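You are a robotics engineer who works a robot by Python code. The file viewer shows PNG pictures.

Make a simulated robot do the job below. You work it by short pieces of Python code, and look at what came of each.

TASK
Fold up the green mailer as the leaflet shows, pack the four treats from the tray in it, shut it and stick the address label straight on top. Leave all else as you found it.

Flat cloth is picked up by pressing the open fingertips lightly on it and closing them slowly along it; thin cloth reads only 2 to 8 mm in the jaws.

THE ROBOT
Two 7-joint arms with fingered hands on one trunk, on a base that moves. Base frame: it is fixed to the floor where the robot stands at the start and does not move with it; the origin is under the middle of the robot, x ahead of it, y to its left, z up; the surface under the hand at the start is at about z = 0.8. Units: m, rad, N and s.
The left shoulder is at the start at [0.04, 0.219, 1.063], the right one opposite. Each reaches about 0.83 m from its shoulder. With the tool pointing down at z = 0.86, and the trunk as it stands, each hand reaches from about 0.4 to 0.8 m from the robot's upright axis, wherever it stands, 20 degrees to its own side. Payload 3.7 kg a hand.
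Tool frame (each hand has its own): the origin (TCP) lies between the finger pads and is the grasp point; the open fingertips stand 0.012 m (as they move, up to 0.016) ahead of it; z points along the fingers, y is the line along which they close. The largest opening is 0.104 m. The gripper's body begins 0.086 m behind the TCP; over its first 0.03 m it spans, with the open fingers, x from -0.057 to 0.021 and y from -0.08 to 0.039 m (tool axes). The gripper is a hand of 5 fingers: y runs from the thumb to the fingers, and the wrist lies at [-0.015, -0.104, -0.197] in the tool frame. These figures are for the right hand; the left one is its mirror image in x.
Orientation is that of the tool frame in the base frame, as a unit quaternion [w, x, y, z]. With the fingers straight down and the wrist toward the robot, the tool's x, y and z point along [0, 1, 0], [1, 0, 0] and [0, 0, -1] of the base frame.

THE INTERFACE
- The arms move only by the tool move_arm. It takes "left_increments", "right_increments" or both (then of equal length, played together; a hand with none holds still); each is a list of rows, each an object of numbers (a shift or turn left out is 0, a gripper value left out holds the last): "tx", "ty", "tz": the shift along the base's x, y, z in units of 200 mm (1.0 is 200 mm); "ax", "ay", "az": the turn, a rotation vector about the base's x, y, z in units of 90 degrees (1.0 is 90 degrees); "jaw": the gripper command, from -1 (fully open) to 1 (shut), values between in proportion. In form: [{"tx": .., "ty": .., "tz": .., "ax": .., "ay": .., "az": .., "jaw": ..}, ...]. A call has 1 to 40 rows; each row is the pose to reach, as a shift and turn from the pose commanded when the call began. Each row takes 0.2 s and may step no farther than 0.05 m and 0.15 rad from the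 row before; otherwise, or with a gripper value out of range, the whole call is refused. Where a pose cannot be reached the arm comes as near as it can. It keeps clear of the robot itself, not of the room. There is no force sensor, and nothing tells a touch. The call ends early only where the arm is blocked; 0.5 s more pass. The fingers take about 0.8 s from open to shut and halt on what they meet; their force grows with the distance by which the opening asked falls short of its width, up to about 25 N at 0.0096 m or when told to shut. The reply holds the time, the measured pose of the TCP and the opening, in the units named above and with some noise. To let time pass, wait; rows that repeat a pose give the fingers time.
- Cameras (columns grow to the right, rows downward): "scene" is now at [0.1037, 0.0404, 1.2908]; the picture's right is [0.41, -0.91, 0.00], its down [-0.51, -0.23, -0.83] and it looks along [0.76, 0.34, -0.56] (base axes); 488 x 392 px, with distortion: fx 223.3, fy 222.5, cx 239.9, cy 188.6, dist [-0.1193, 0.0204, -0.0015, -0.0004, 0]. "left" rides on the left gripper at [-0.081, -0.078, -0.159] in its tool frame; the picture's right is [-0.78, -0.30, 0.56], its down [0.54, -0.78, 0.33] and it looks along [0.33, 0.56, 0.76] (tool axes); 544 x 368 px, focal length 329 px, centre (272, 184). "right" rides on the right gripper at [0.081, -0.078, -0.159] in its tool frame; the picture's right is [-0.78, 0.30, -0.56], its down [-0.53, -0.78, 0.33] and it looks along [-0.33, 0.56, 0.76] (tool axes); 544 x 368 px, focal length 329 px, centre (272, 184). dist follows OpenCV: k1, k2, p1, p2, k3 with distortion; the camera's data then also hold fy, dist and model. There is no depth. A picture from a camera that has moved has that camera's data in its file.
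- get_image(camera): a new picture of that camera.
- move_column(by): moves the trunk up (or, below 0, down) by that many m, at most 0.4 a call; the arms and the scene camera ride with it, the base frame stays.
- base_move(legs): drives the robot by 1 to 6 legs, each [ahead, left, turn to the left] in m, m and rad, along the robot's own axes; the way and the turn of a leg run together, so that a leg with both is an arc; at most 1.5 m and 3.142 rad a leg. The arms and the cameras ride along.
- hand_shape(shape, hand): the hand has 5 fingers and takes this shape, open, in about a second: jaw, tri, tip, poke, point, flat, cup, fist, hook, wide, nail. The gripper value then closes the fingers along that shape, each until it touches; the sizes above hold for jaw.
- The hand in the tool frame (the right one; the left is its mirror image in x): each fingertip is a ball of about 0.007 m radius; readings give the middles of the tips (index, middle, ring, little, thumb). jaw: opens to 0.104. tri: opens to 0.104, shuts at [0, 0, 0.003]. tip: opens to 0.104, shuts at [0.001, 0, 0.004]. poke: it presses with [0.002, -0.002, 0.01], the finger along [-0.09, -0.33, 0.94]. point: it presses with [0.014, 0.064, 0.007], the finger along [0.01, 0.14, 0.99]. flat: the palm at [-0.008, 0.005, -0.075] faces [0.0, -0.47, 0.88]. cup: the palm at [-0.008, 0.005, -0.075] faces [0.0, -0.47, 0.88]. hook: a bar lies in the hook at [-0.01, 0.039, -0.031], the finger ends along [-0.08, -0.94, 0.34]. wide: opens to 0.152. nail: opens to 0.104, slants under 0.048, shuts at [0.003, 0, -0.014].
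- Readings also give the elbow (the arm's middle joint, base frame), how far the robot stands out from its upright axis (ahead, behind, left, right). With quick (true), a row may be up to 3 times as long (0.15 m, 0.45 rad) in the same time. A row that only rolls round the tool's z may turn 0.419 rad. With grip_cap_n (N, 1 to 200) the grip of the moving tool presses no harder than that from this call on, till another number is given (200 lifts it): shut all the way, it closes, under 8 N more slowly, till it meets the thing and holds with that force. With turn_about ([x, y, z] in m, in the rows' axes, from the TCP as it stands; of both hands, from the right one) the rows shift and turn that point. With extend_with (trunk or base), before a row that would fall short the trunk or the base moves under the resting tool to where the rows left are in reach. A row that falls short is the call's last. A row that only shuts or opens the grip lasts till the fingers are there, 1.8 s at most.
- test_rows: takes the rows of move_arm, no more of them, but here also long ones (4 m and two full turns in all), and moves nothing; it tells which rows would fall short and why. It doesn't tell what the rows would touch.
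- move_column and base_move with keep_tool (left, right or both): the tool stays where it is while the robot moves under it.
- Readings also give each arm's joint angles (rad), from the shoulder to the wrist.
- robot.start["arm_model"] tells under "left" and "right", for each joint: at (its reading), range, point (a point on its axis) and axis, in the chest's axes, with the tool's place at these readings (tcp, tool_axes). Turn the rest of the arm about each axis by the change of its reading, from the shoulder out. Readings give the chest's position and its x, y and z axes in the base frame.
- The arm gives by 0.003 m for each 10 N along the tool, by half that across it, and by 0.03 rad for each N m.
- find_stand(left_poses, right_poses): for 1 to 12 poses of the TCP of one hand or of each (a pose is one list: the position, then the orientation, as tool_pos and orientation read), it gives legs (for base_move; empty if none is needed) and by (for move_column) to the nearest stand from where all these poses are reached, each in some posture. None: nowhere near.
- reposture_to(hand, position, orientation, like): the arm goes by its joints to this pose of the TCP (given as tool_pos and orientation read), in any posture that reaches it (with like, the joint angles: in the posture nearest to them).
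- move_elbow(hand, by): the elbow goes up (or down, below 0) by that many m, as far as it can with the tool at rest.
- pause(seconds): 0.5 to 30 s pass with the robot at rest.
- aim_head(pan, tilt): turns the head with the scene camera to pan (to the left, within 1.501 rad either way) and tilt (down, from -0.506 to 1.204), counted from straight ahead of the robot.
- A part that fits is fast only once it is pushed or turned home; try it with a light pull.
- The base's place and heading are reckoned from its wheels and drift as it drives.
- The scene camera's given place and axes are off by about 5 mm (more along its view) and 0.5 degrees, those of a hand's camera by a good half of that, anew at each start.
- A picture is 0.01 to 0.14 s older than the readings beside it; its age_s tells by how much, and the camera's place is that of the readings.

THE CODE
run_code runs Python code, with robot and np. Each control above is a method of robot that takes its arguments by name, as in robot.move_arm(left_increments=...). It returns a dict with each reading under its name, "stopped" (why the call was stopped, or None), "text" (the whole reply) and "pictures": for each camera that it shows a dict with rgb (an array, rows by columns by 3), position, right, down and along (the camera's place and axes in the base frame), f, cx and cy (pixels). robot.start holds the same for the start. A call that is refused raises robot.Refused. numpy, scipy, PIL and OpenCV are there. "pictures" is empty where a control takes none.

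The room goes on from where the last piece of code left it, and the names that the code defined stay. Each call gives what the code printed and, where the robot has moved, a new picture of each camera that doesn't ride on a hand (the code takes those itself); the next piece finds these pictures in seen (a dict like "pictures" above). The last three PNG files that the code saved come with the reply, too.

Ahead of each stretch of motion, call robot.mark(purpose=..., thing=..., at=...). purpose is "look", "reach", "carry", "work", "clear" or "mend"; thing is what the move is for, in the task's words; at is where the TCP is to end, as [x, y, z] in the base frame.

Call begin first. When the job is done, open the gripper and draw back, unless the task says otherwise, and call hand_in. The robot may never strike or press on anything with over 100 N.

Request:
begin()

```text
The code runs in /workdir/runs/start0.
t: 0.0
left_tool_pos: [0.2855, 0.394, 1.0033]
left_orientation: [0.0, 0.708, 0.707, -0.001]
left_finger_gap: 0.1035
left_shape: jaw
left_fingertips: [[-0.0059, 0.0583, 0.0025], [0.0112, 0.0585, 0.0038], [0.028, 0.0604, 0.0], [0.0433, 0.0572, -0.019], [0.0001, -0.0589, 0.0015]]
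left_joint angles: [1.077, 2.143, -0.677, 2.351, 1.847, -1.1, 0.403]
left_elbow: [-0.0922, 0.4935, 1.1551]
right_tool_pos: [0.4173, 0.0808, 1.0445]
right_orientation: [0.001, 0.707, 0.707, -0.001]
right_finger_gap: 0.1037
right_shape: jaw
right_fingertips: [[0.0061, 0.0581, 0.0029], [-0.0113, 0.0588, 0.0047], [-0.0277, 0.0596, 0.0005], [-0.043, 0.057, -0.0192], [-0.0001, -0.0593, 0.0015]]
right_joint angles: [2.033, 0.091, -1.449, 1.705, -1.74, 1.698, -1.548]
right_elbow: [0.3219, -0.2279, 1.2052]
trunk travel left (down, up): [-0.3, 0.171]
robot x, y, heading: [-0.0004, -0.0021, -0.0]
stands out: [0.494, 0.399, 0.569, 0.282]
chest position: [0.0005, 0.0024, 1.0622]
chest axes: [[1.0, 0.0, -0.0001], [0.0, 1.0, -0.0021], [0.0001, 0.0021, 1.0]]
head pan, tilt: [0.424, 0.59]
at 0 s; pictures: scene
```

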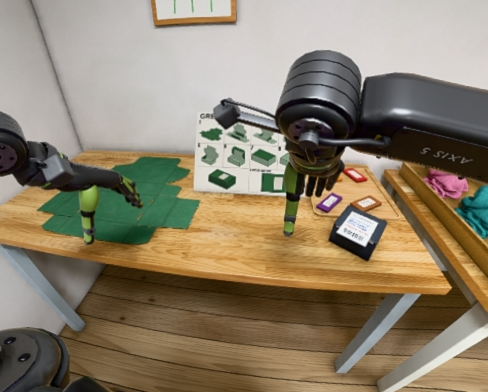

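```python
from PIL import Image
import cv2
print(robot.start.keys())
print(robot.start['text'])
print(robot.start['arm_model'])
def save(name, rgb, s=2):
    im=Image.fromarray(rgb); im=im.resize((int(im.width*s),int(im.height*s)),Image.LANCZOS); im.save(name+'.png')
pics={}
for c in ['scene','left','right']:
    r=robot.get_image(camera=c); p=r['pictures'][c]; pics[c]=p
    print({k:v for k,v in p.items() if k!='rgb'})
    save(c,p['rgb'],2.5)
```

```text
dict_keys(['stopped', 'text', 't', 'left_tool_pos', 'left_orientation', 'left_finger_gap', 'left_shape', 'left_fingertips', 'left_joint angles', 'left_elbow', 'right_tool_pos', 'right_orientation', 'right_finger_gap', 'right_shape', 'right_fingertips', 'right_joint angles', 'right_elbow', 'trunk travel left (down, up)', 'robot x, y, heading', 'stands out', 'chest position', 'chest axes', 'head pan, tilt', 'pictures', 'arm_model'])
t: 0.0
left_tool_pos: [0.2855, 0.394, 1.0033]
left_orientation: [0.0, 0.708, 0.707, -0.001]
left_finger_gap: 0.1035
left_shape: jaw
left_fingertips: [[-0.0059, 0.0583, 0.0025], [0.0112, 0.0585, 0.0038], [0.028, 0.0604, 0.0], [0.0433, 0.0572, -0.019], [0.0001, -0.0589, 0.0015]]
left_joint angles: [1.077, 2.143, -0.677, 2.351, 1.847, -1.1, 0.403]
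left_elbow: [-0.0922, 0.4935, 1.1551]
right_tool_pos: [0.4173, 0.0808, 1.0445]
right_orientation: [0.001, 0.707, 0.707, -0.001]
right_finger_gap: 0.1037
right_shape: jaw
right_fingertips: [[0.0061, 0.0581, 0.0029], [-0.0113, 0.0588, 0.0047], [-0.0277, 0.0596, 0.0005], [-0.043, 0.057, -0.0192], [-0.0001, -0.0593, 0.0015]]
right_joint angles: [2.033, 0.091, -1.449, 1.705, -1.74, 1.698, -1.548]
right_elbow: [0.3219, -0.2279, 1.2052]
trunk travel left (down, up): [-0.3, 0.171]
robot x, y, heading: [-0.0004, -0.0021, -0.0]
stands out: [0.494, 0.399, 0.569, 0.282]
chest position: [0.0005, 0.0024, 1.0622]
chest axes: [[1.0, 0.0, -0.0001], [0.0, 1.0, -0.0021], [0.0001, 0.0021, 1.0]]
head pan, tilt: [0.424, 0.59]
{'left': {'at': [1.07704, 2.14344, -0.67632, 2.35043, 1.84638, -1.09991, 0.403], 'range': [[-1.15192, 2.96706], [-0.40143, 2.56563], [-2.56563, 2.56563], [0.03491, 2.51327], [-2.86234, 2.86234], [-2.00713, 2.00713], [-3.00197, 3.00197]], 'point': [[0.0399, 0.1484, 0.0009], [0.0399, 0.2169, 0.0011], [-0.0055, 0.2968, 0.0257], [-0.0948, 0.4901, 0.0918], [-0.0029, 0.474, 0.1138], [0.1818, 0.4043, 0.1397], [0.2149, 0.4045, 0.0957]], 'axis': [[0.0, -1.0, -0.0021], [0.4739, -0.0019, 0.8806], [0.4771, -0.84, -0.2585], [0.2806, 0.4243, -0.8609], [-0.9277, 0.35, -0.1298], [-0.3132, -0.9191, -0.2391], [-0.6018, -0.0026, 0.7986]], 'slides': [False, False, False, False, False, False, False], 'tcp': [0.2862, 0.39, -0.0576], 'tool_axes': [[0.0, 1.0, 0.0033], [1.0, 0.0, 0.0], [0.0, 0.0033, -1.0]]}, 'right': {'at': [2.03261, 0.09023, -1.44827, 1.70554, -1.7394, 1.69751, -1.54758], 'range': [[-1.15192, 2.96706], [-0.40143, 2.56563], [-2.56563, 2.56563], [0.03491, 2.51327], [-2.86234, 2.86234], [-2.00713, 2.00713], [-3.00197, 3.00197]], 'point': [[0.0399, -0.1529, 0.0003], [0.0399, -0.2214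, 0.0001], [0.1247, -0.2301, 0.0423], [0.3232, -0.2305, 0.1439], [0.3321, -0.1368, 0.1616], [0.3133, 0.0606, 0.1795], [0.3464, 0.0608, 0.1356]], 'axis': [[0.0, -1.0, -0.0021], [0.4457, 0.0019, -0.8952], [0.8915, -0.0911, 0.4437], [-0.4522, -0.1235, 0.8833], [-0.0943, 0.9914, 0.0903], [-0.7984, -0.0211, -0.6017], [0.6018, 0.0026, -0.7986]], 'slides': [False, False, False, False, False, False, False], 'tcp': [0.4178, 0.0763, -0.0176], 'tool_axes': [[0.0001, 1.0, 0.0033], [1.0, -0.0001, 0.0], [0.0, 0.0033, -1.0]]}}
{'position': array([0.1037, 0.0404, 1.2908]), 'right': array([ 0.4118, -0.9113,  0.0019]), 'down': array([-0.5077, -0.2311, -0.83  ]), 'along': array([ 0.7568,  0.3408, -0.5578]), 'f': 223.3, 'cx': 239.9, 'cy': 188.6, 'fy': 222.5, 'dist': array([-0.1193,  0.0204, -0.0015, -0.0004,  0.    ]), 'model': 'radial', 'age_s': 0.046}
{'position': array([0.2085, 0.3122, 1.1616]), 'right': array([-0.2983, -0.7758, -0.5559]), 'down': array([-0.7766,  0.5359, -0.3312]), 'along': array([ 0.5548,  0.333 , -0.7624]), 'f': 329.4, 'cx': 272.0, 'cy': 184.0, 'age_s': 0.025}
{'position': array([0.339 , 0.1621, 1.2036]), 'right': array([ 0.2951, -0.7761,  0.5572]), 'down': array([-0.7773, -0.5341, -0.3322]), 'along': array([ 0.5555, -0.3351, -0.7609]), 'f': 329.4, 'cx': 272.0, 'cy': 184.0, 'age_s': 0.039}
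at 0 s; pictures: scene.png, left.png, right.png
```

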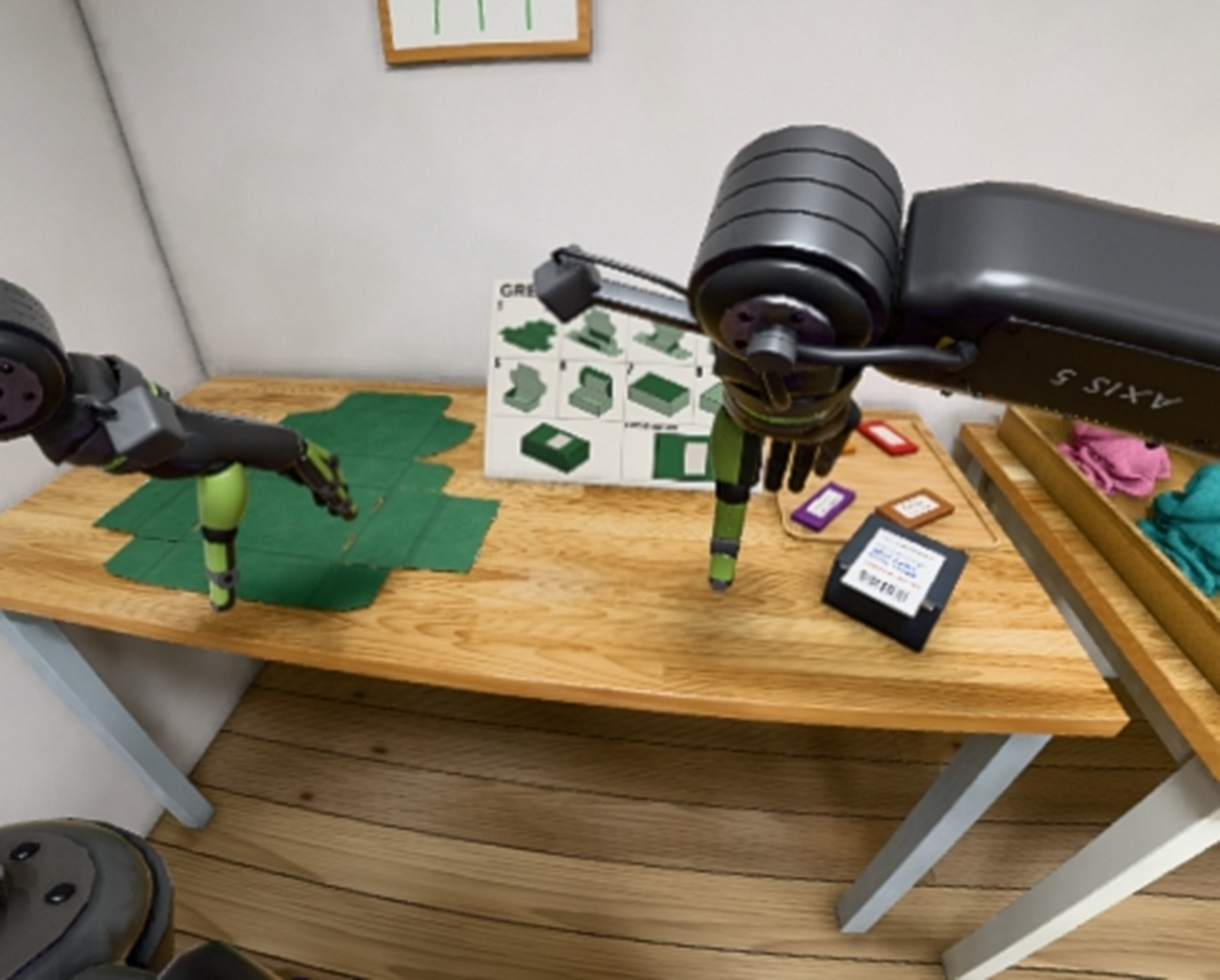

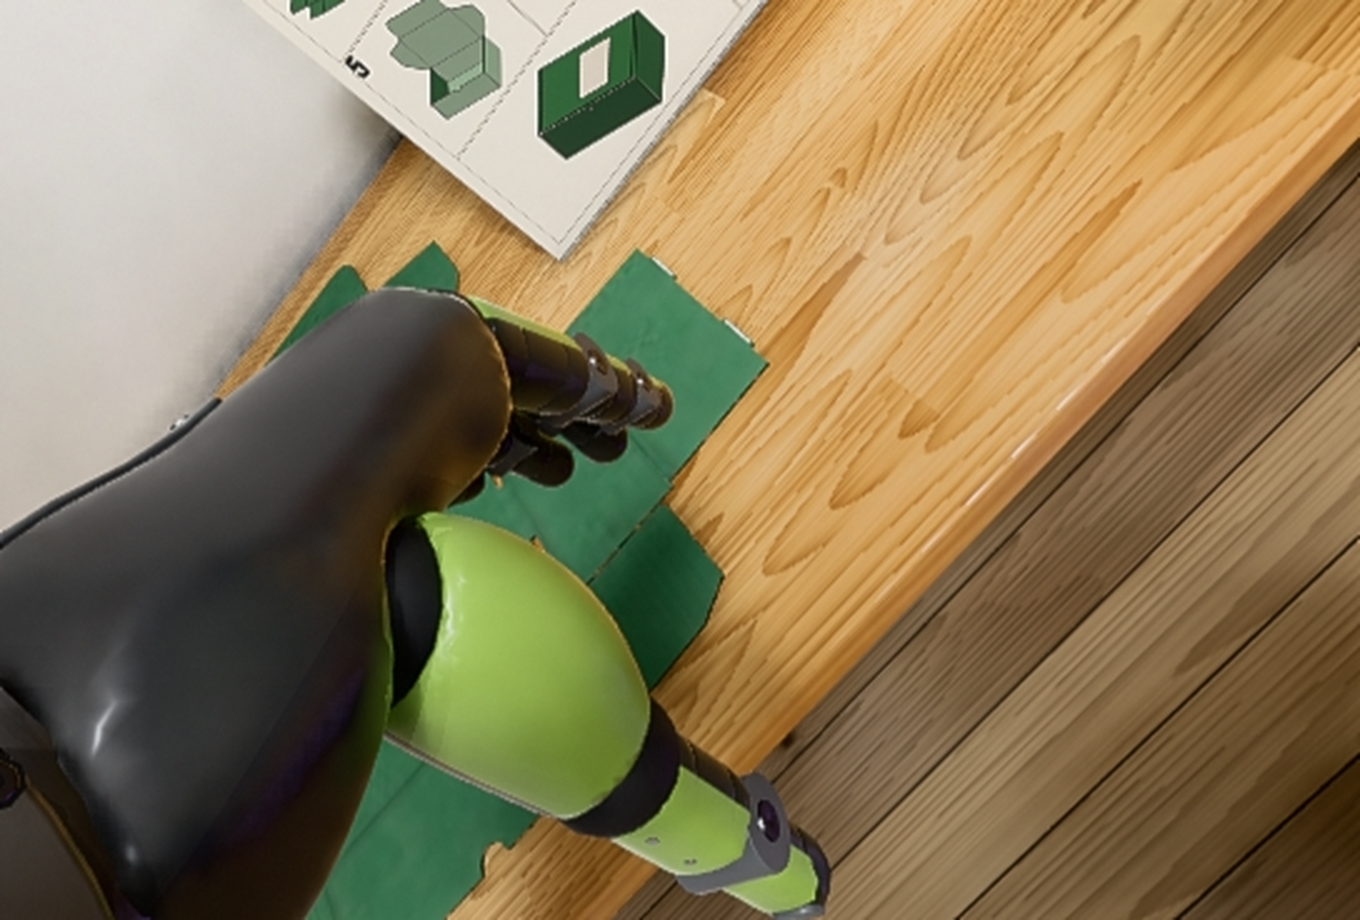

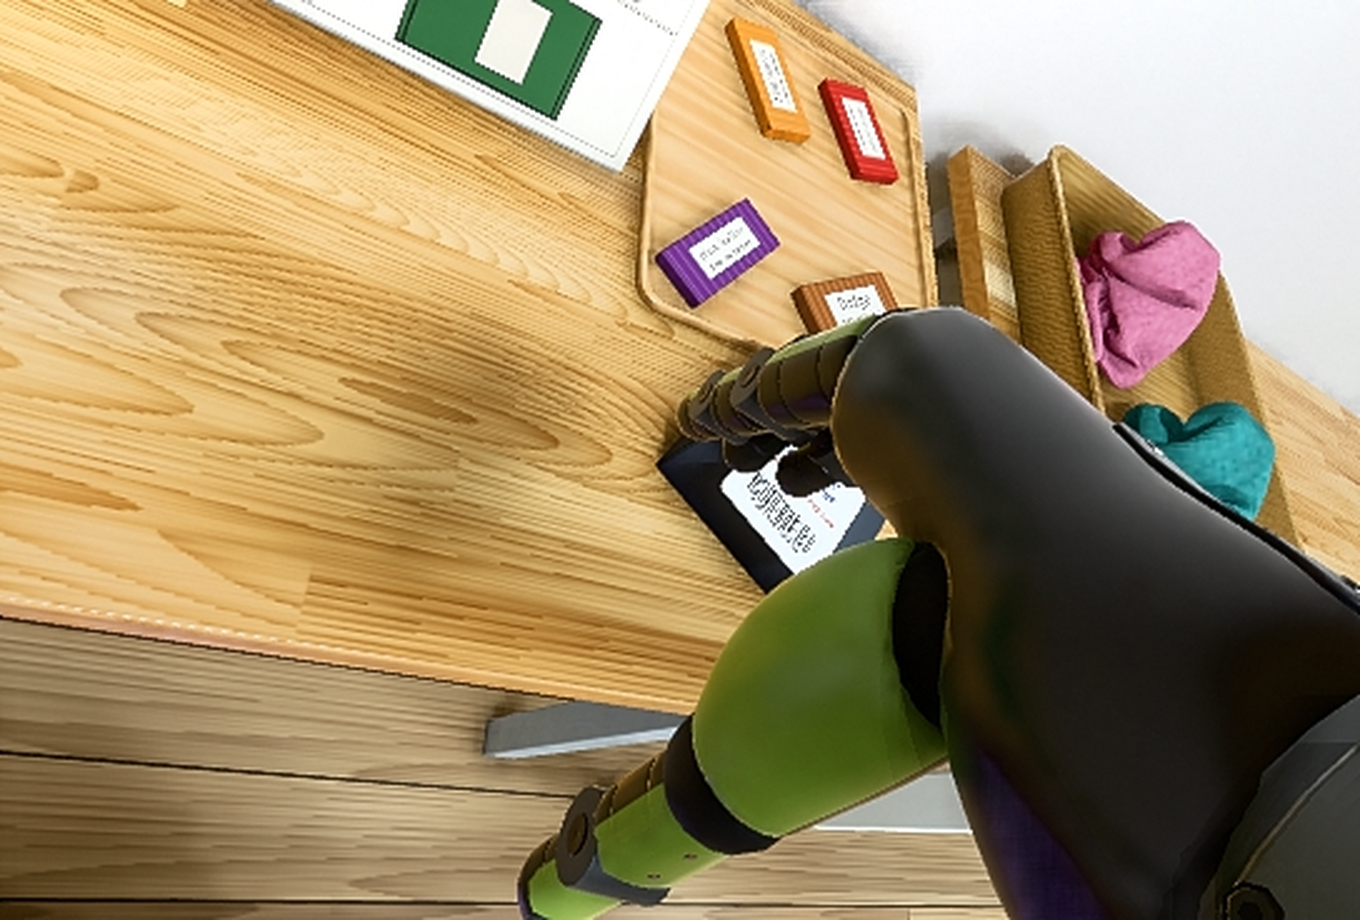

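```python
from scipy.spatial.transform import Rotation as Rot
from PIL import ImageDraw
def camK(p):
    return np.array([[p['f'],0,p['cx']],[0,p.get('fy',p['f']),p['cy']],[0,0,1.]]), np.array(p.get('dist',np.zeros(5)),float)
def camR(p):
    M=np.array([p['right'],p['down'],p['along']],float); U,_,V=np.linalg.svd(M); return U@V
def ray(p,u,v):
    K,d=camK(p); n=cv2.undistortPointsIter(np.array([[[u,v]]],float),K,d,None,None,(3,50,1e-9))[0,0]
    r=camR(p).T@np.array([n[0],n[1],1.]); return r/np.linalg.norm(r)
def onz(p,u,v,z=0.8):
    r=ray(p,u,v); o=np.array(p['position']); return o+r*(z-o[2])/r[2]
def proj(p,P):
    P=np.asarray(P,float); sh=P.shape[:-1]; Q=(P.reshape(-1,3)-p['position'])@camR(p).T
    K,d=camK(p); z=np.where(Q[:,2]>1e-3,Q[:,2],np.nan); x=Q[:,0]/z;y=Q[:,1]/z; r2=x*x+y*y
    k=1+d[0]*r2+d[1]*r2*r2; xd=x*k+2*d[2]*x*y+d[3]*(r2+2*x*x); yd=y*k+d[2]*(r2+2*y*y)+2*d[3]*x*y
    return np.stack([K[0,0]*xd+K[0,2],K[1,1]*yd+K[1,2]],-1).reshape(sh+(2,))
def tri(obs):
    A=np.zeros((3,3));b=np.zeros(3)
    for p,u,v in obs:
        r=ray(p,u,v);M=np.eye(3)-np.outer(r,r);A+=M;b+=M@p['position']
    X=np.linalg.solve(A,b)
    return X,[np.round(proj(p,X)-[u,v],1) for p,u,v in obs]
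def ortho(p,x0,x1,y0,y1,z=0.8,res=0.001,name=None,grid=0.05):
    xs=np.arange(x1,x0,-res);ys=np.arange(y1,y0,-res)
    X,Y=np.meshgrid(xs,ys,indexing='ij');uv=np.nan_to_num(proj(p,np.stack([X,Y,np.full_like(X,z)],-1)),nan=-100).astype(np.float32)
    im=cv2.remap(p['rgb'],uv[...,0],uv[...,1],cv2.INTER_CUBIC)
    I=Image.fromarray(im);D=ImageDraw.Draw(I,'RGBA')
    if grid:
        for x in np.arange(np.ceil(x0/grid)*grid,x1,grid):
            r=(x1-x)/res;D.line([(0,r),(I.width,r)],fill=(0,0,255,60));D.text((2,r),'%.2f'%x,fill=(255,0,0,255))
        for y in np.arange(np.ceil(y0/grid)*grid,y1,grid):
            c=(y1-y)/res;D.line([(c,0),(c,I.height)],fill=(0,0,255,60));D.text((c+1,2),'%.2f'%y,fill=(255,0,0,255))
    if name:I.save(name+'.png')
    return I
np.set_printoptions(precision=4,suppress=True,linewidth=150)
ortho(pics['scene'],0.2,1.2,-0.45,1.2,res=0.0012,name='o1',grid=0.1)
ortho(pics['left'],0.2,1.0,0,0.9,res=0.0008,name='o2',grid=0.1)
ortho(pics['right'],0.3,1.1,-0.45,0.45,res=0.0008,name='o3',grid=0.1)
print(tri([(pics['scene'],485/2.5,476/2.5),(pics['left'],560/2.5,260/2.5)]))
print(tri([(pics['scene'],500/2.5,501/2.5),(pics['left'],638/2.5,250/2.5)]))
print(tri([(pics['scene'],471/2.5,571/2.5),(pics['left'],768/2.5,364/2.5)]))
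```

```text
(array([0.6954, 0.5076, 0.7899]), [array([-0.,  0.]), array([-0., -0.])])
(array([0.6441, 0.4459, 0.7938]), [array([-0. ,  0.1]), array([-0.2, -0.2])])
(array([0.5037, 0.4018, 0.7888]), [array([-0.3,  0.7]), array([-0.9, -1.4])])
at 0 s; pictures: o1.png, o2.png, o3.png
```

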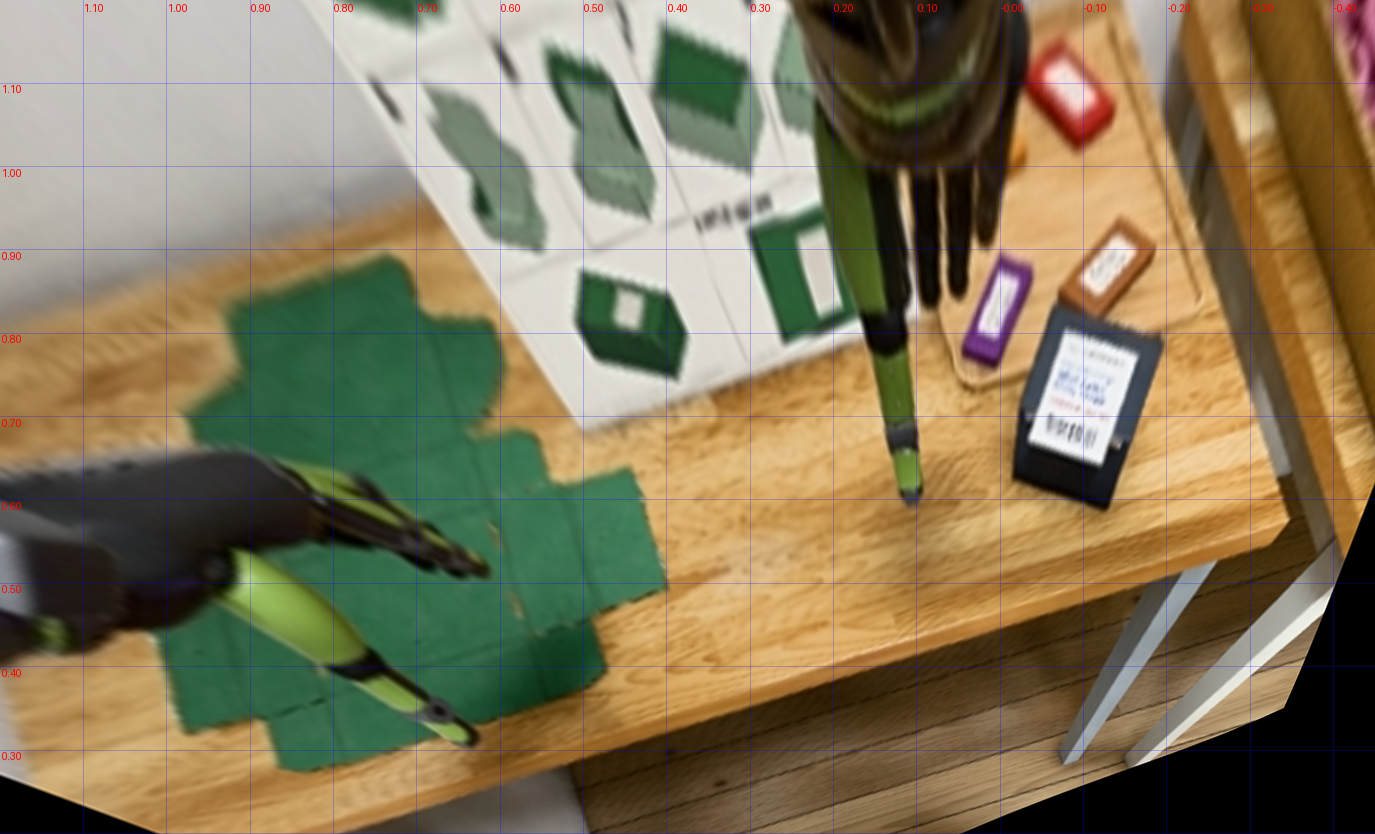

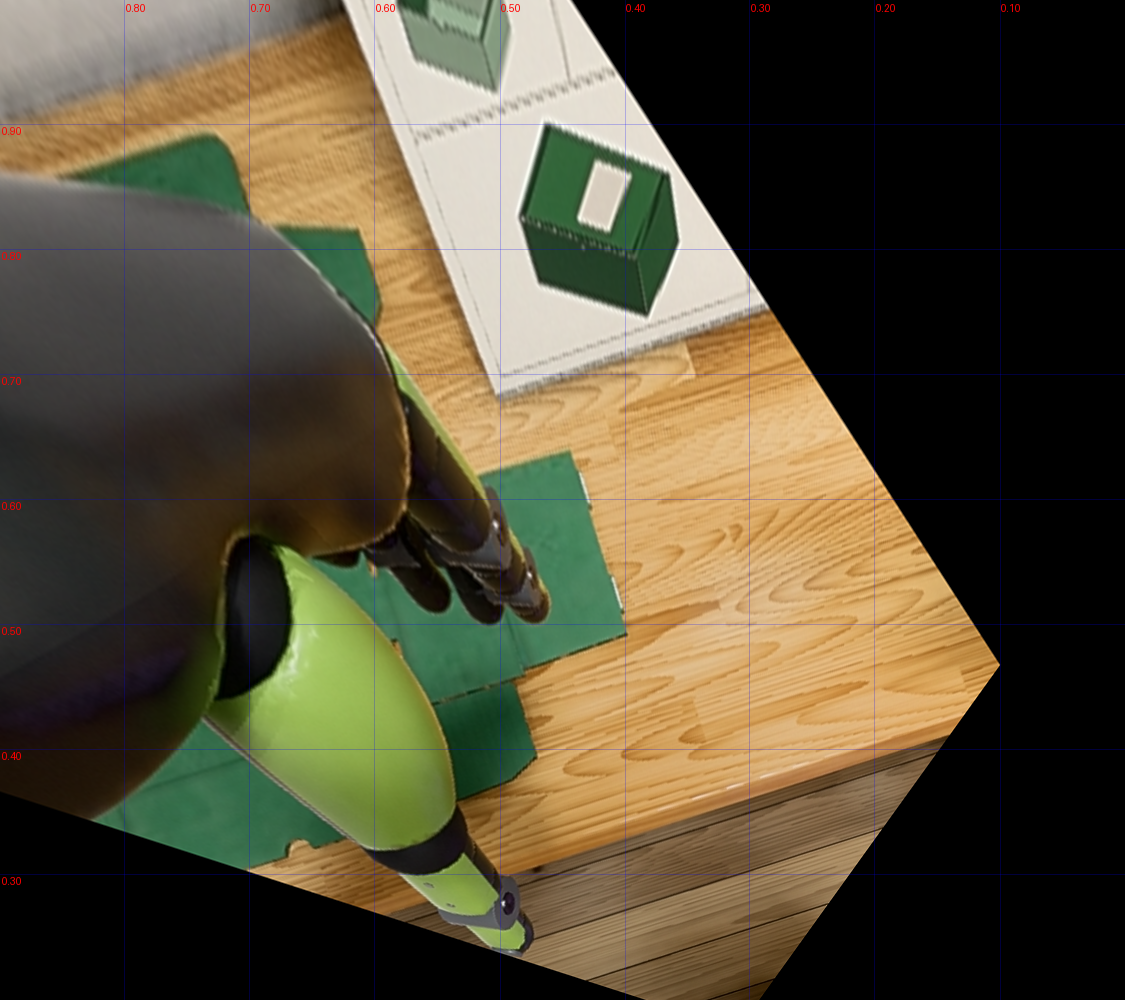

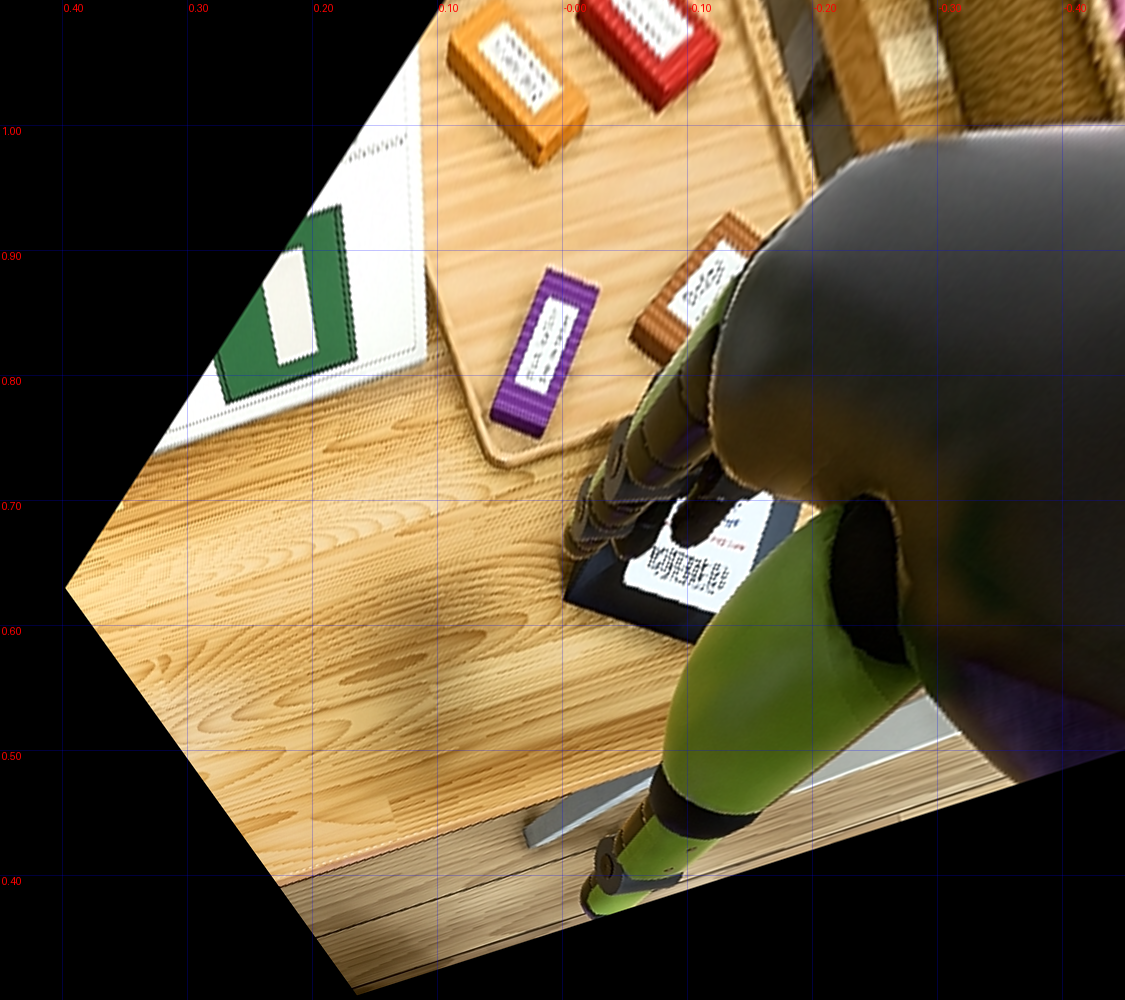

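```python
ps=pics['scene']
a=onz(ps,0/2.5,592/2.5,0.79); b=onz(ps,1128/2.5,716/2.5,0.79); c=onz(ps,600/2.5,690/2.5,0.79)
print(a,b,c)
a=onz(pics['left'],1360/2.5,112/2.5,0.79); b=onz(pics['left'],530/2.5,905/2.5,0.79); print(a,b)
c=onz(pics['right'],0,598/2.5,0.79); d=onz(pics['right'],690/2.5,695/2.5,0.79); print(c,d)
e=d-b; TH=np.arctan2(e[0],-e[1]); print(np.degrees(TH))
RT=Rot.from_euler('z',TH).as_matrix()
def T(P): return RT.T@np.array(P)
for nm,(u,v,z) in dict(wall1=(265,660,0),wall2=(150,835,0),leg=(200,825,0),leg2=(850,930,0),bl=(212,377,.79),l=(0,510,.79),fr=(1128,716,.79),br=(915,412,.79),leafL=(485,476,.79),basket=(950,975,0)).items():
    print(nm,T(onz(ps,u/2.5,v/2.5,z)))
print(T(a),T(b),T(c),T(d))
im=Image.fromarray(ps['rgb'][105:205,185:315]).resize((1300,1000),Image.BICUBIC); im.save('a.png')
```

```text
[0.1775 0.9616 0.79  ] [ 0.5888 -0.3545  0.79  ] [0.4149 0.1797 0.79  ]
[0.4273 0.1287 0.79  ] [0.2923 0.6501 0.79  ]
[0.3978 0.2322 0.79  ] [ 0.5033 -0.08    0.79  ]
16.117617874688
wall1 [0.9103 1.0901 0.    ]
wall2 [0.409 1.069 0.   ]
leg [ 0.4573  0.9679 -0.    ]
leg2 [ 0.481  -0.4348  0.    ]
bl [1.1075 1.0659 0.79  ]
l [0.5879 1.0767 0.79  ]
fr [ 0.4672 -0.5041  0.79  ]
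br [ 1.1529 -0.4817  0.79  ]
leafL [0.809  0.2946 0.79  ]
basket [ 0.4158 -0.6153  0.    ]
[0.4462 0.005  0.79  ] [0.4613 0.5434 0.79  ] [0.4466 0.1126 0.79  ] [ 0.4613 -0.2166  0.79  ]
at 0 s; pictures: a.png
```

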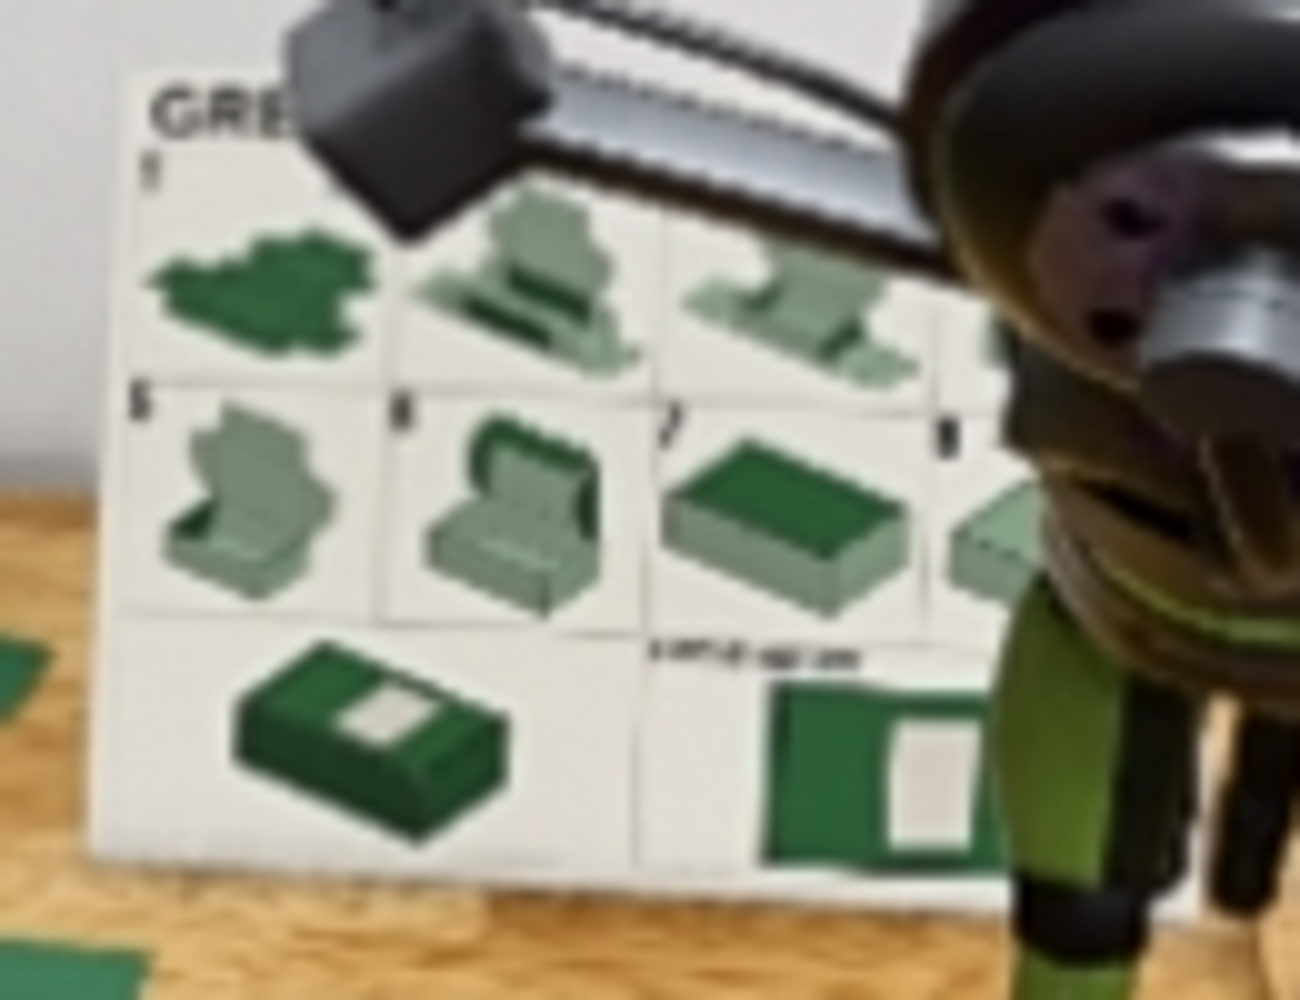

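```python
from scipy.optimize import least_squares
from scipy.spatial.transform import Slerp
AM=robot.start['arm_model']
S=dict(robot.start)
def upd(r):
    global S
    for k,v in r.items():
        if k not in('pictures',): S[k]=v
    return r
def q2R(q): return Rot.from_quat([q[1],q[2],q[3],q[0]]).as_matrix()
def R2q(R):
    q=Rot.from_matrix(R).as_quat(); return [float(q[3]),float(q[0]),float(q[1]),float(q[2])]
def fk_chest(h,q):
    m=AM[h];R=np.eye(3);t=np.zeros(3);pts=[]
    for i in range(7):
        a=np.array(m['axis'][i]);a=a/np.linalg.norm(a);p=np.array(m['point'][i])
        pts.append(R@p+t)
        Ri=Rot.from_rotvec(a*(q[i]-m['at'][i])).as_matrix()
        t=R@(p-Ri@p)+t;R=R@Ri
    return R@np.array(m['tcp'])+t,R@np.array(m['tool_axes']).T,np.array(pts)
def chest():
    return np.array(S['chest position']),np.array(S['chest axes']).T
def fk(h,q,ch=None):
    c,C=ch or chest();p,R,pts=fk_chest(h,q);return C@p+c,C@R,pts@C.T+c
def pose(h): return np.array(S[h+'_tool_pos']),q2R(S[h+'_orientation'])
def ik(h,p,R,q0=None,ch=None,w=0.002):
    rg=np.array(AM[h]['range']); q0=np.clip(np.array(S[h+'_joint angles'] if q0 is None else q0),rg[:,0]+.051,rg[:,1]-.051)
    def f(q):
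        pp,RR,_=fk(h,q,ch);return np.r_[pp-p,0.2*Rot.from_matrix(RR@R.T).as_rotvec(),w*(q-q0)]
    s=least_squares(f,q0,bounds=(rg[:,0]+.05,rg[:,1]-.05));return s.x,np.linalg.norm(s.fun[:6])
def Rz(d): return Rot.from_euler('z',d,degrees=True).as_matrix()
def Ry(d): return Rot.from_euler('y',d,degrees=True).as_matrix()
def Rx(d): return Rot.from_euler('x',d,degrees=True).as_matrix()
R0=np.array([[0,1,0],[1,0,0],[0,0,-1.]])
for h in ['left','right']:
    p,R,pts=fk(h,S[h+'_joint angles']);print(p,pts)
# candidate ready poses (robot frame = base frame now)
for h,p,R in [('left',[0.33,0.27,1.03],Rz(-20)@R0),('left',[0.36,0.25,1.03],Rz(-30)@Ry(-15)@R0),('right',[0.45,-0.22,1.05],Rz(10)@Ry(-33)@R0)]:
    q,e=ik(h,np.array(p),R);print(h,q,e,fk(h,q)[2][3])
```

```text
[0.2865 0.3919 1.0034] [[ 0.0404  0.1508  1.0628]
 [ 0.0404  0.2193  1.0628]
 [-0.005   0.2993  1.0873]
 [-0.0942  0.4928  1.1529]
 [-0.0023  0.4767  1.1749]
 [ 0.1824  0.4069  1.2008]
 [ 0.2155  0.4069  1.1567]]
[0.4189 0.0782 1.0446] [[ 0.0404 -0.1505  1.0628]
 [ 0.0404 -0.219   1.0628]
 [ 0.1252 -0.2277  1.105 ]
 [ 0.3237 -0.228   1.2066]
 [ 0.3327 -0.1343  1.2241]
 [ 0.3142  0.0632  1.2416]
 [ 0.3473  0.0632  1.1977]]
left [ 0.3842  2.1749  0.0319  2.3419  2.0701 -0.8747  0.3673] 5.020434458071637e-05 [-0.0088  0.48    1.2378]
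left [ 1.1638  1.5813 -0.579   2.3835  1.6968 -1.1054  0.3846] 2.897083284786039e-05 [0.054  0.5366 1.0751]
right [ 1.9148  1.3349 -1.4993  2.4512 -2.2636  1.1061 -1.9924] 6.139986450773122e-05 [ 0.128  -0.5228  1.0957]
at 0 s; pictures: none, as the robot has not moved
```

```python
TH=np.radians(17.3);RT=Rz(17.3)
L0=np.array([0.6954,0.5076,0.79]);L1=onz(pics['right'],620/2.5,168/2.5,0.79);print(T(L0),T(L1))
e=(L1-L0)/np.linalg.norm(L1-L0)
r=ray(ps,496/2.5,281/2.5);o=ps['position'];L2=o+r*((L0-o)@e)/(r@e);print(T(L2))
L3=L2+L1-L0
CAM={'left':(np.array([-0.081,-0.078,-0.159]),np.array([[-0.78,-0.30,0.56],[0.54,-0.78,0.33],[0.33,0.56,0.76]])),
     'right':(np.array([0.081,-0.078,-0.159]),np.array([[-0.78,0.30,-0.56],[-0.53,-0.78,0.33],[-0.33,0.56,0.76]]))}
def simcam(h,p,R):
    o,M=CAM[h];M=M@R.T
    return dict(position=p+R@o,right=M[0],down=M[1],along=M[2],f=329.4,cx=272,cy=184)
stand=np.array([0.08,0.43,0])
LL=np.array([T(x)-stand for x in (L0,L1,L3,L2)]);print(LL)
for p,R in [([0.55,-0.28,1.02],Rz(0)@Ry(-30)@R0),([0.55,-0.30,1.0],Rz(0)@Ry(-25)@R0),([0.55,-0.33,1.0],Rz(5)@Ry(-25)@R0),([0.58,-0.36,1.0],Rz(10)@Ry(-25)@R0),([0.55,-0.33,1.0],Rz(0)@Ry(-25)@Rx(15)@R0)]:
    q,e=ik('right',np.array(p),R)
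    print(p,e,np.round(proj(simcam('right',np.array(p),R),LL)).tolist())
```

```text
[0.8149 0.2778 0.79  ] [ 0.8234 -0.1432  0.79  ]
[0.9813 0.2812 1.055 ]
[[ 0.7349 -0.1522  0.79  ]
 [ 0.7434 -0.5732  0.79  ]
 [ 0.9099 -0.5698  1.055 ]
 [ 0.9013 -0.1488  1.055 ]]
[0.55, -0.28, 1.02] 4.997326177087863e-05 [[64.0, 208.0], [318.0, 336.0], [406.0, 175.0], [204.0, 6.0]]
[0.55, -0.3, 1.0] 4.83641330286262e-05 [[67.0, 171.0], [324.0, 310.0], [423.0, 150.0], [212.0, -41.0]]
[0.55, -0.33, 1.0] 5.416470336901236e-05 [[63.0, 159.0], [318.0, 318.0], [428.0, 156.0], [215.0, -40.0]]
[0.58, -0.36, 1.0] 7.089714888448865e-05 [[43.0, 155.0], [311.0, 342.0], [437.0, 170.0], [212.0, -42.0]]
[0.55, -0.33, 1.0] 6.376713287363545e-05 [[99.0, 200.0], [372.0, 316.0], [457.0, 128.0], [200.0, -12.0]]
at 0 s; pictures: none, as the robot has not moved
```

```python
HM=np.zeros((368,544),np.uint8);cv2.fillPoly(HM,[np.array([(268,165),(300,138),(345,120),(385,120),(544,235),(544,368),(207,368),(215,330),(275,280),(290,235),(320,200),(290,190)])],1)
g=np.array([LL[0]+a*(LL[1]-LL[0])+b*(LL[3]-LL[0]) for a in np.linspace(0.02,.98,12) for b in np.linspace(0.02,.98,10)])
def vis(cam,g,h='right'):
    uv=np.nan_to_num(proj(cam,g),nan=-5);ok=(uv[:,0]>2)&(uv[:,0]<541)&(uv[:,1]>2)&(uv[:,1]<365)
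    M=HM if h=='right' else HM[:,::-1]
    ok[ok]=M[uv[ok,1].astype(int),uv[ok,0].astype(int)]==0;return ok.mean(),uv
res=[]
for x in [0.45,0.5,0.55,0.6]:
 for y in [-0.2,-0.25,-0.3,-0.35]:
  for z in [0.95,1.0,1.05]:
   for yaw in [-20,-10,0,10,20]:
    for pit in [15,25,35,45]:
     for rol in [-30,-15,0]:
      R=Rz(yaw)@Ry(-pit)@Rx(rol)@R0;cam=simcam('right',np.array([x,y,z]),R);v,uv=vis(cam,g)
      ar=cv2.contourArea(np.nan_to_num(proj(cam,LL)).astype(np.float32))
      res.append((round(v,2),int(ar),x,y,z,yaw,pit,rol))
res.sort(reverse=True)
for r_ in res[:15]:print(r_)
```

```text
(np.float64(1.0), 44332, 0.45, -0.25, 1.0, 10, 45, -30)
(np.float64(1.0), 40671, 0.45, -0.2, 1.05, 10, 45, -30)
(np.float64(0.99), 54782, 0.55, -0.2, 1.0, 0, 45, -30)
(np.float64(0.99), 52372, 0.5, -0.25, 1.0, 10, 45, -30)
(np.float64(0.99), 51404, 0.45, -0.35, 1.0, 20, 45, -30)
(np.float64(0.99), 47547, 0.5, -0.2, 1.0, 0, 45, -30)
(np.float64(0.99), 45973, 0.45, -0.3, 1.0, 20, 45, -30)
(np.float64(0.99), 43924, 0.45, -0.25, 1.05, 0, 45, -15)
(np.float64(0.99), 41721, 0.45, -0.2, 1.0, 0, 45, -30)
(np.float64(0.99), 41519, 0.45, -0.2, 1.05, -10, 45, -15)
(np.float64(0.98), 63013, 0.5, -0.35, 1.0, 20, 45, -30)
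(np.float64(0.98), 56312, 0.5, -0.25, 1.05, 10, 45, -30)
(np.float64(0.98), 53434, 0.55, -0.2, 1.05, 0, 35, -30)
(np.float64(0.98), 51271, 0.5, -0.2, 1.05, 0, 45, -30)
(np.float64(0.98), 51072, 0.45, -0.3, 1.05, 0, 45, -15)
at 0 s; pictures: none, as the robot has not moved
```

```python
CMD={}
def resetcmd(hs=('left','right')):
    for h in hs:
        p,R=pose(h);CMD[h]=dict(p=p,R=R,j=CMD.get(h,{}).get('j',-1.0))
resetcmd()
def path(h,wps,step=0.035,rstep=0.12):
    """wps: list of dict(p,R,j,n,step). returns dense list of (p,R,j)"""
    p,R,j=CMD[h]['p'],CMD[h]['R'],CMD[h]['j'];out=[]
    for w in wps:
        p2=np.array(w.get('p',p),float);R2=w.get('R',R);j2=w.get('j',j)
        rv=Rot.from_matrix(R2@R.T).as_rotvec()
        n=w.get('n') or max(1,int(np.ceil(np.linalg.norm(p2-p)/w.get('step',step)-1e-6)),int(np.ceil(np.linalg.norm(rv)/w.get('rstep',rstep)-1e-6)))
        for k in range(1,n+1):
            s=k/n;out.append((p+(p2-p)*s,Rot.from_rotvec(rv*s).as_matrix()@R,j+(j2-j)*s))
        p,R,j=p2,R2,j2
    return out
def torows(h,seq):
    p0,R0_=CMD[h]['p'],CMD[h]['R'];rows=[]
    for p,R,j in seq:
        t=(p-p0)/0.2;a=Rot.from_matrix(R@R0_.T).as_rotvec()/(np.pi/2)
        rows.append(dict(tx=float(t[0]),ty=float(t[1]),tz=float(t[2]),ax=float(a[0]),ay=float(a[1]),az=float(a[2]),jaw=float(np.clip(j,-1,1))))
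    return rows
def report(hs):
    for h in hs:
        p,R=pose(h);print(h,'p',p,'err mm',np.round((p-CMD[h]['p'])*1000,1),'rot',np.round(np.degrees(Rot.from_matrix(R@CMD[h]['R'].T).as_rotvec()),1),'gap',S[h+'_finger_gap'],'q',np.round(S[h+'_joint angles'],2),'elb',S[h+'_elbow'])
def play(left=None,right=None,**kw):
    seqs={h:list(s) for h,s in (('left',left),('right',right)) if s}
    n=max(len(s) for s in seqs.values())
    for h in seqs: seqs[h]+= [seqs[h][-1]]*(n-len(seqs[h]))
    for i in range(0,n,40):
        args={h+'_increments':torows(h,s[i:i+40]) for h,s in seqs.items()}
        r=upd(robot.move_arm(**args,**kw))
        for h,s in seqs.items():
            p,R,j=s[i:i+40][-1];CMD[h]=dict(p=p,R=R,j=j)
        if r['stopped'] or 'short' in r['text']:
            print('STOPPED',r['stopped']);print(r['text']);report(seqs);resetcmd(seqs);return False
    report(seqs);return True
def test(left=None,right=None):
    seqs={h:list(s) for h,s in (('left',left),('right',right)) if s}
    n=max(len(s) for s in seqs.values())
    for h in seqs:
        seqs[h]+= [seqs[h][-1]]*(n-len(seqs[h]))
        if n>40: seqs[h]=[seqs[h][int(round(k))] for k in np.linspace(0,n-1,40)]
    r=robot.test_rows(**{h+'_increments':torows(h,s) for h,s in seqs.items()});print(r['text'][:900]);return r
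sq=path('right',[dict(p=[0.52,-0.2,1.05],R=Rz(0)@Ry(-40)@Rx(-30)@R0)])
test(right=sq)
```

```text
every row is in reach
right fingertips at the last pose, as now bent (base frame): [[0.569, -0.198, 1.083], [0.564, -0.213, 1.089], [0.557, -0.226, 1.098], [0.54, -0.229, 1.115], [0.476, -0.202, 1.011]]
at 0 s; pictures: scene
```

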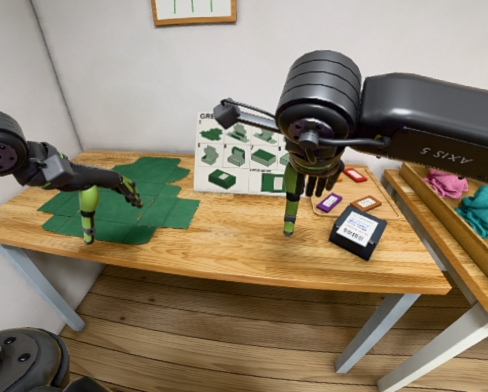

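```python
def leg_to(x,y,th):
    x0,y0,t0=S['robot x, y, heading'];d=Rz(np.degrees(t0)).T@np.array([x-x0,y-y0,0]);t=th-t0
    V=np.eye(2) if abs(t)<1e-4 else np.array([[np.sin(t),-(1-np.cos(t))],[1-np.cos(t),np.sin(t)]])/t
    a=np.linalg.solve(V,d[:2]);return [float(a[0]),float(a[1]),float(t)]
robot.mark(purpose='look',thing='leaflet',at=[0.52,-0.2,1.05])
play(right=sq)
st=RT@stand
robot.mark(purpose='reach',thing='green mailer',at=(RT@(stand+[0.52,-0.2,1.05])).tolist())
r=upd(robot.base_move(legs=[leg_to(st[0],st[1],TH)]));print(r['text']);resetcmd()
def shot(c,name=None,s=2.5):
    r=upd(robot.get_image(camera=c));p=r['pictures'][c]
    if name:save(name,p['rgb'],s)
    return p
pr=shot('right','right');pl=shot('left','left');ps=shot('scene','scene')
```

```text
right p [ 0.5206 -0.2018  1.049 ] err mm [ 0.6 -1.8 -1. ] rot [0.  0.2 0.2] gap 0.1037 q [ 2.21  0.62 -2.06  2.22 -2.53  1.74 -1.57] elb [0.2621, -0.386, 1.2162]
t: 6.0
left_tool_pos: [0.1078, 0.9068, 1.003]
left_orientation: [0.001, 0.595, 0.803, 0.0]
left_finger_gap: 0.1035
left_shape: jaw
left_fingertips: [[-0.0059, 0.0583, 0.0025], [0.0112, 0.0585, 0.0038], [0.028, 0.0604, 0.0], [0.0433, 0.0572, -0.019], [0.0001, -0.0589, 0.0015]]
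left_joint angles: [1.077, 2.143, -0.674, 2.347, 1.85, -1.103, 0.401]
left_elbow: [-0.2852, 0.8925, 1.1518]
right_tool_pos: [0.5055, 0.4048, 1.0482]
right_orientation: [0.39, 0.61, 0.679, 0.121]
right_finger_gap: 0.1037
right_shape: jaw
right_fingertips: [[0.0061, 0.0581, 0.0029], [-0.0113, 0.0588, 0.0047], [-0.0277, 0.0596, 0.0005], [-0.043, 0.057, -0.0192], [-0.0001, -0.0593, 0.0015]]
right_joint angles: [2.215, 0.621, -2.063, 2.218, -2.536, 1.738, -1.573]
right_elbow: [0.3111, 0.1495, 1.2148]
trunk travel left (down, up): [-0.299, 0.173]
robot x, y, heading: [-0.049, 0.4481, 0.296]
stands out: [0.58, 0.4, 0.567, 0.463]
chest position: [-0.0518, 0.4482, 1.0615]
chest axes: [[0.9562, 0.2926, 0.0003], [-0.2926, 0.9562, 0.0004], [-0.0002, -0.0005, 1.0]]
head pan, tilt: [0.424, 0.59]
at 6 s; pictures: scene, right.png, left.png, scene.png
```

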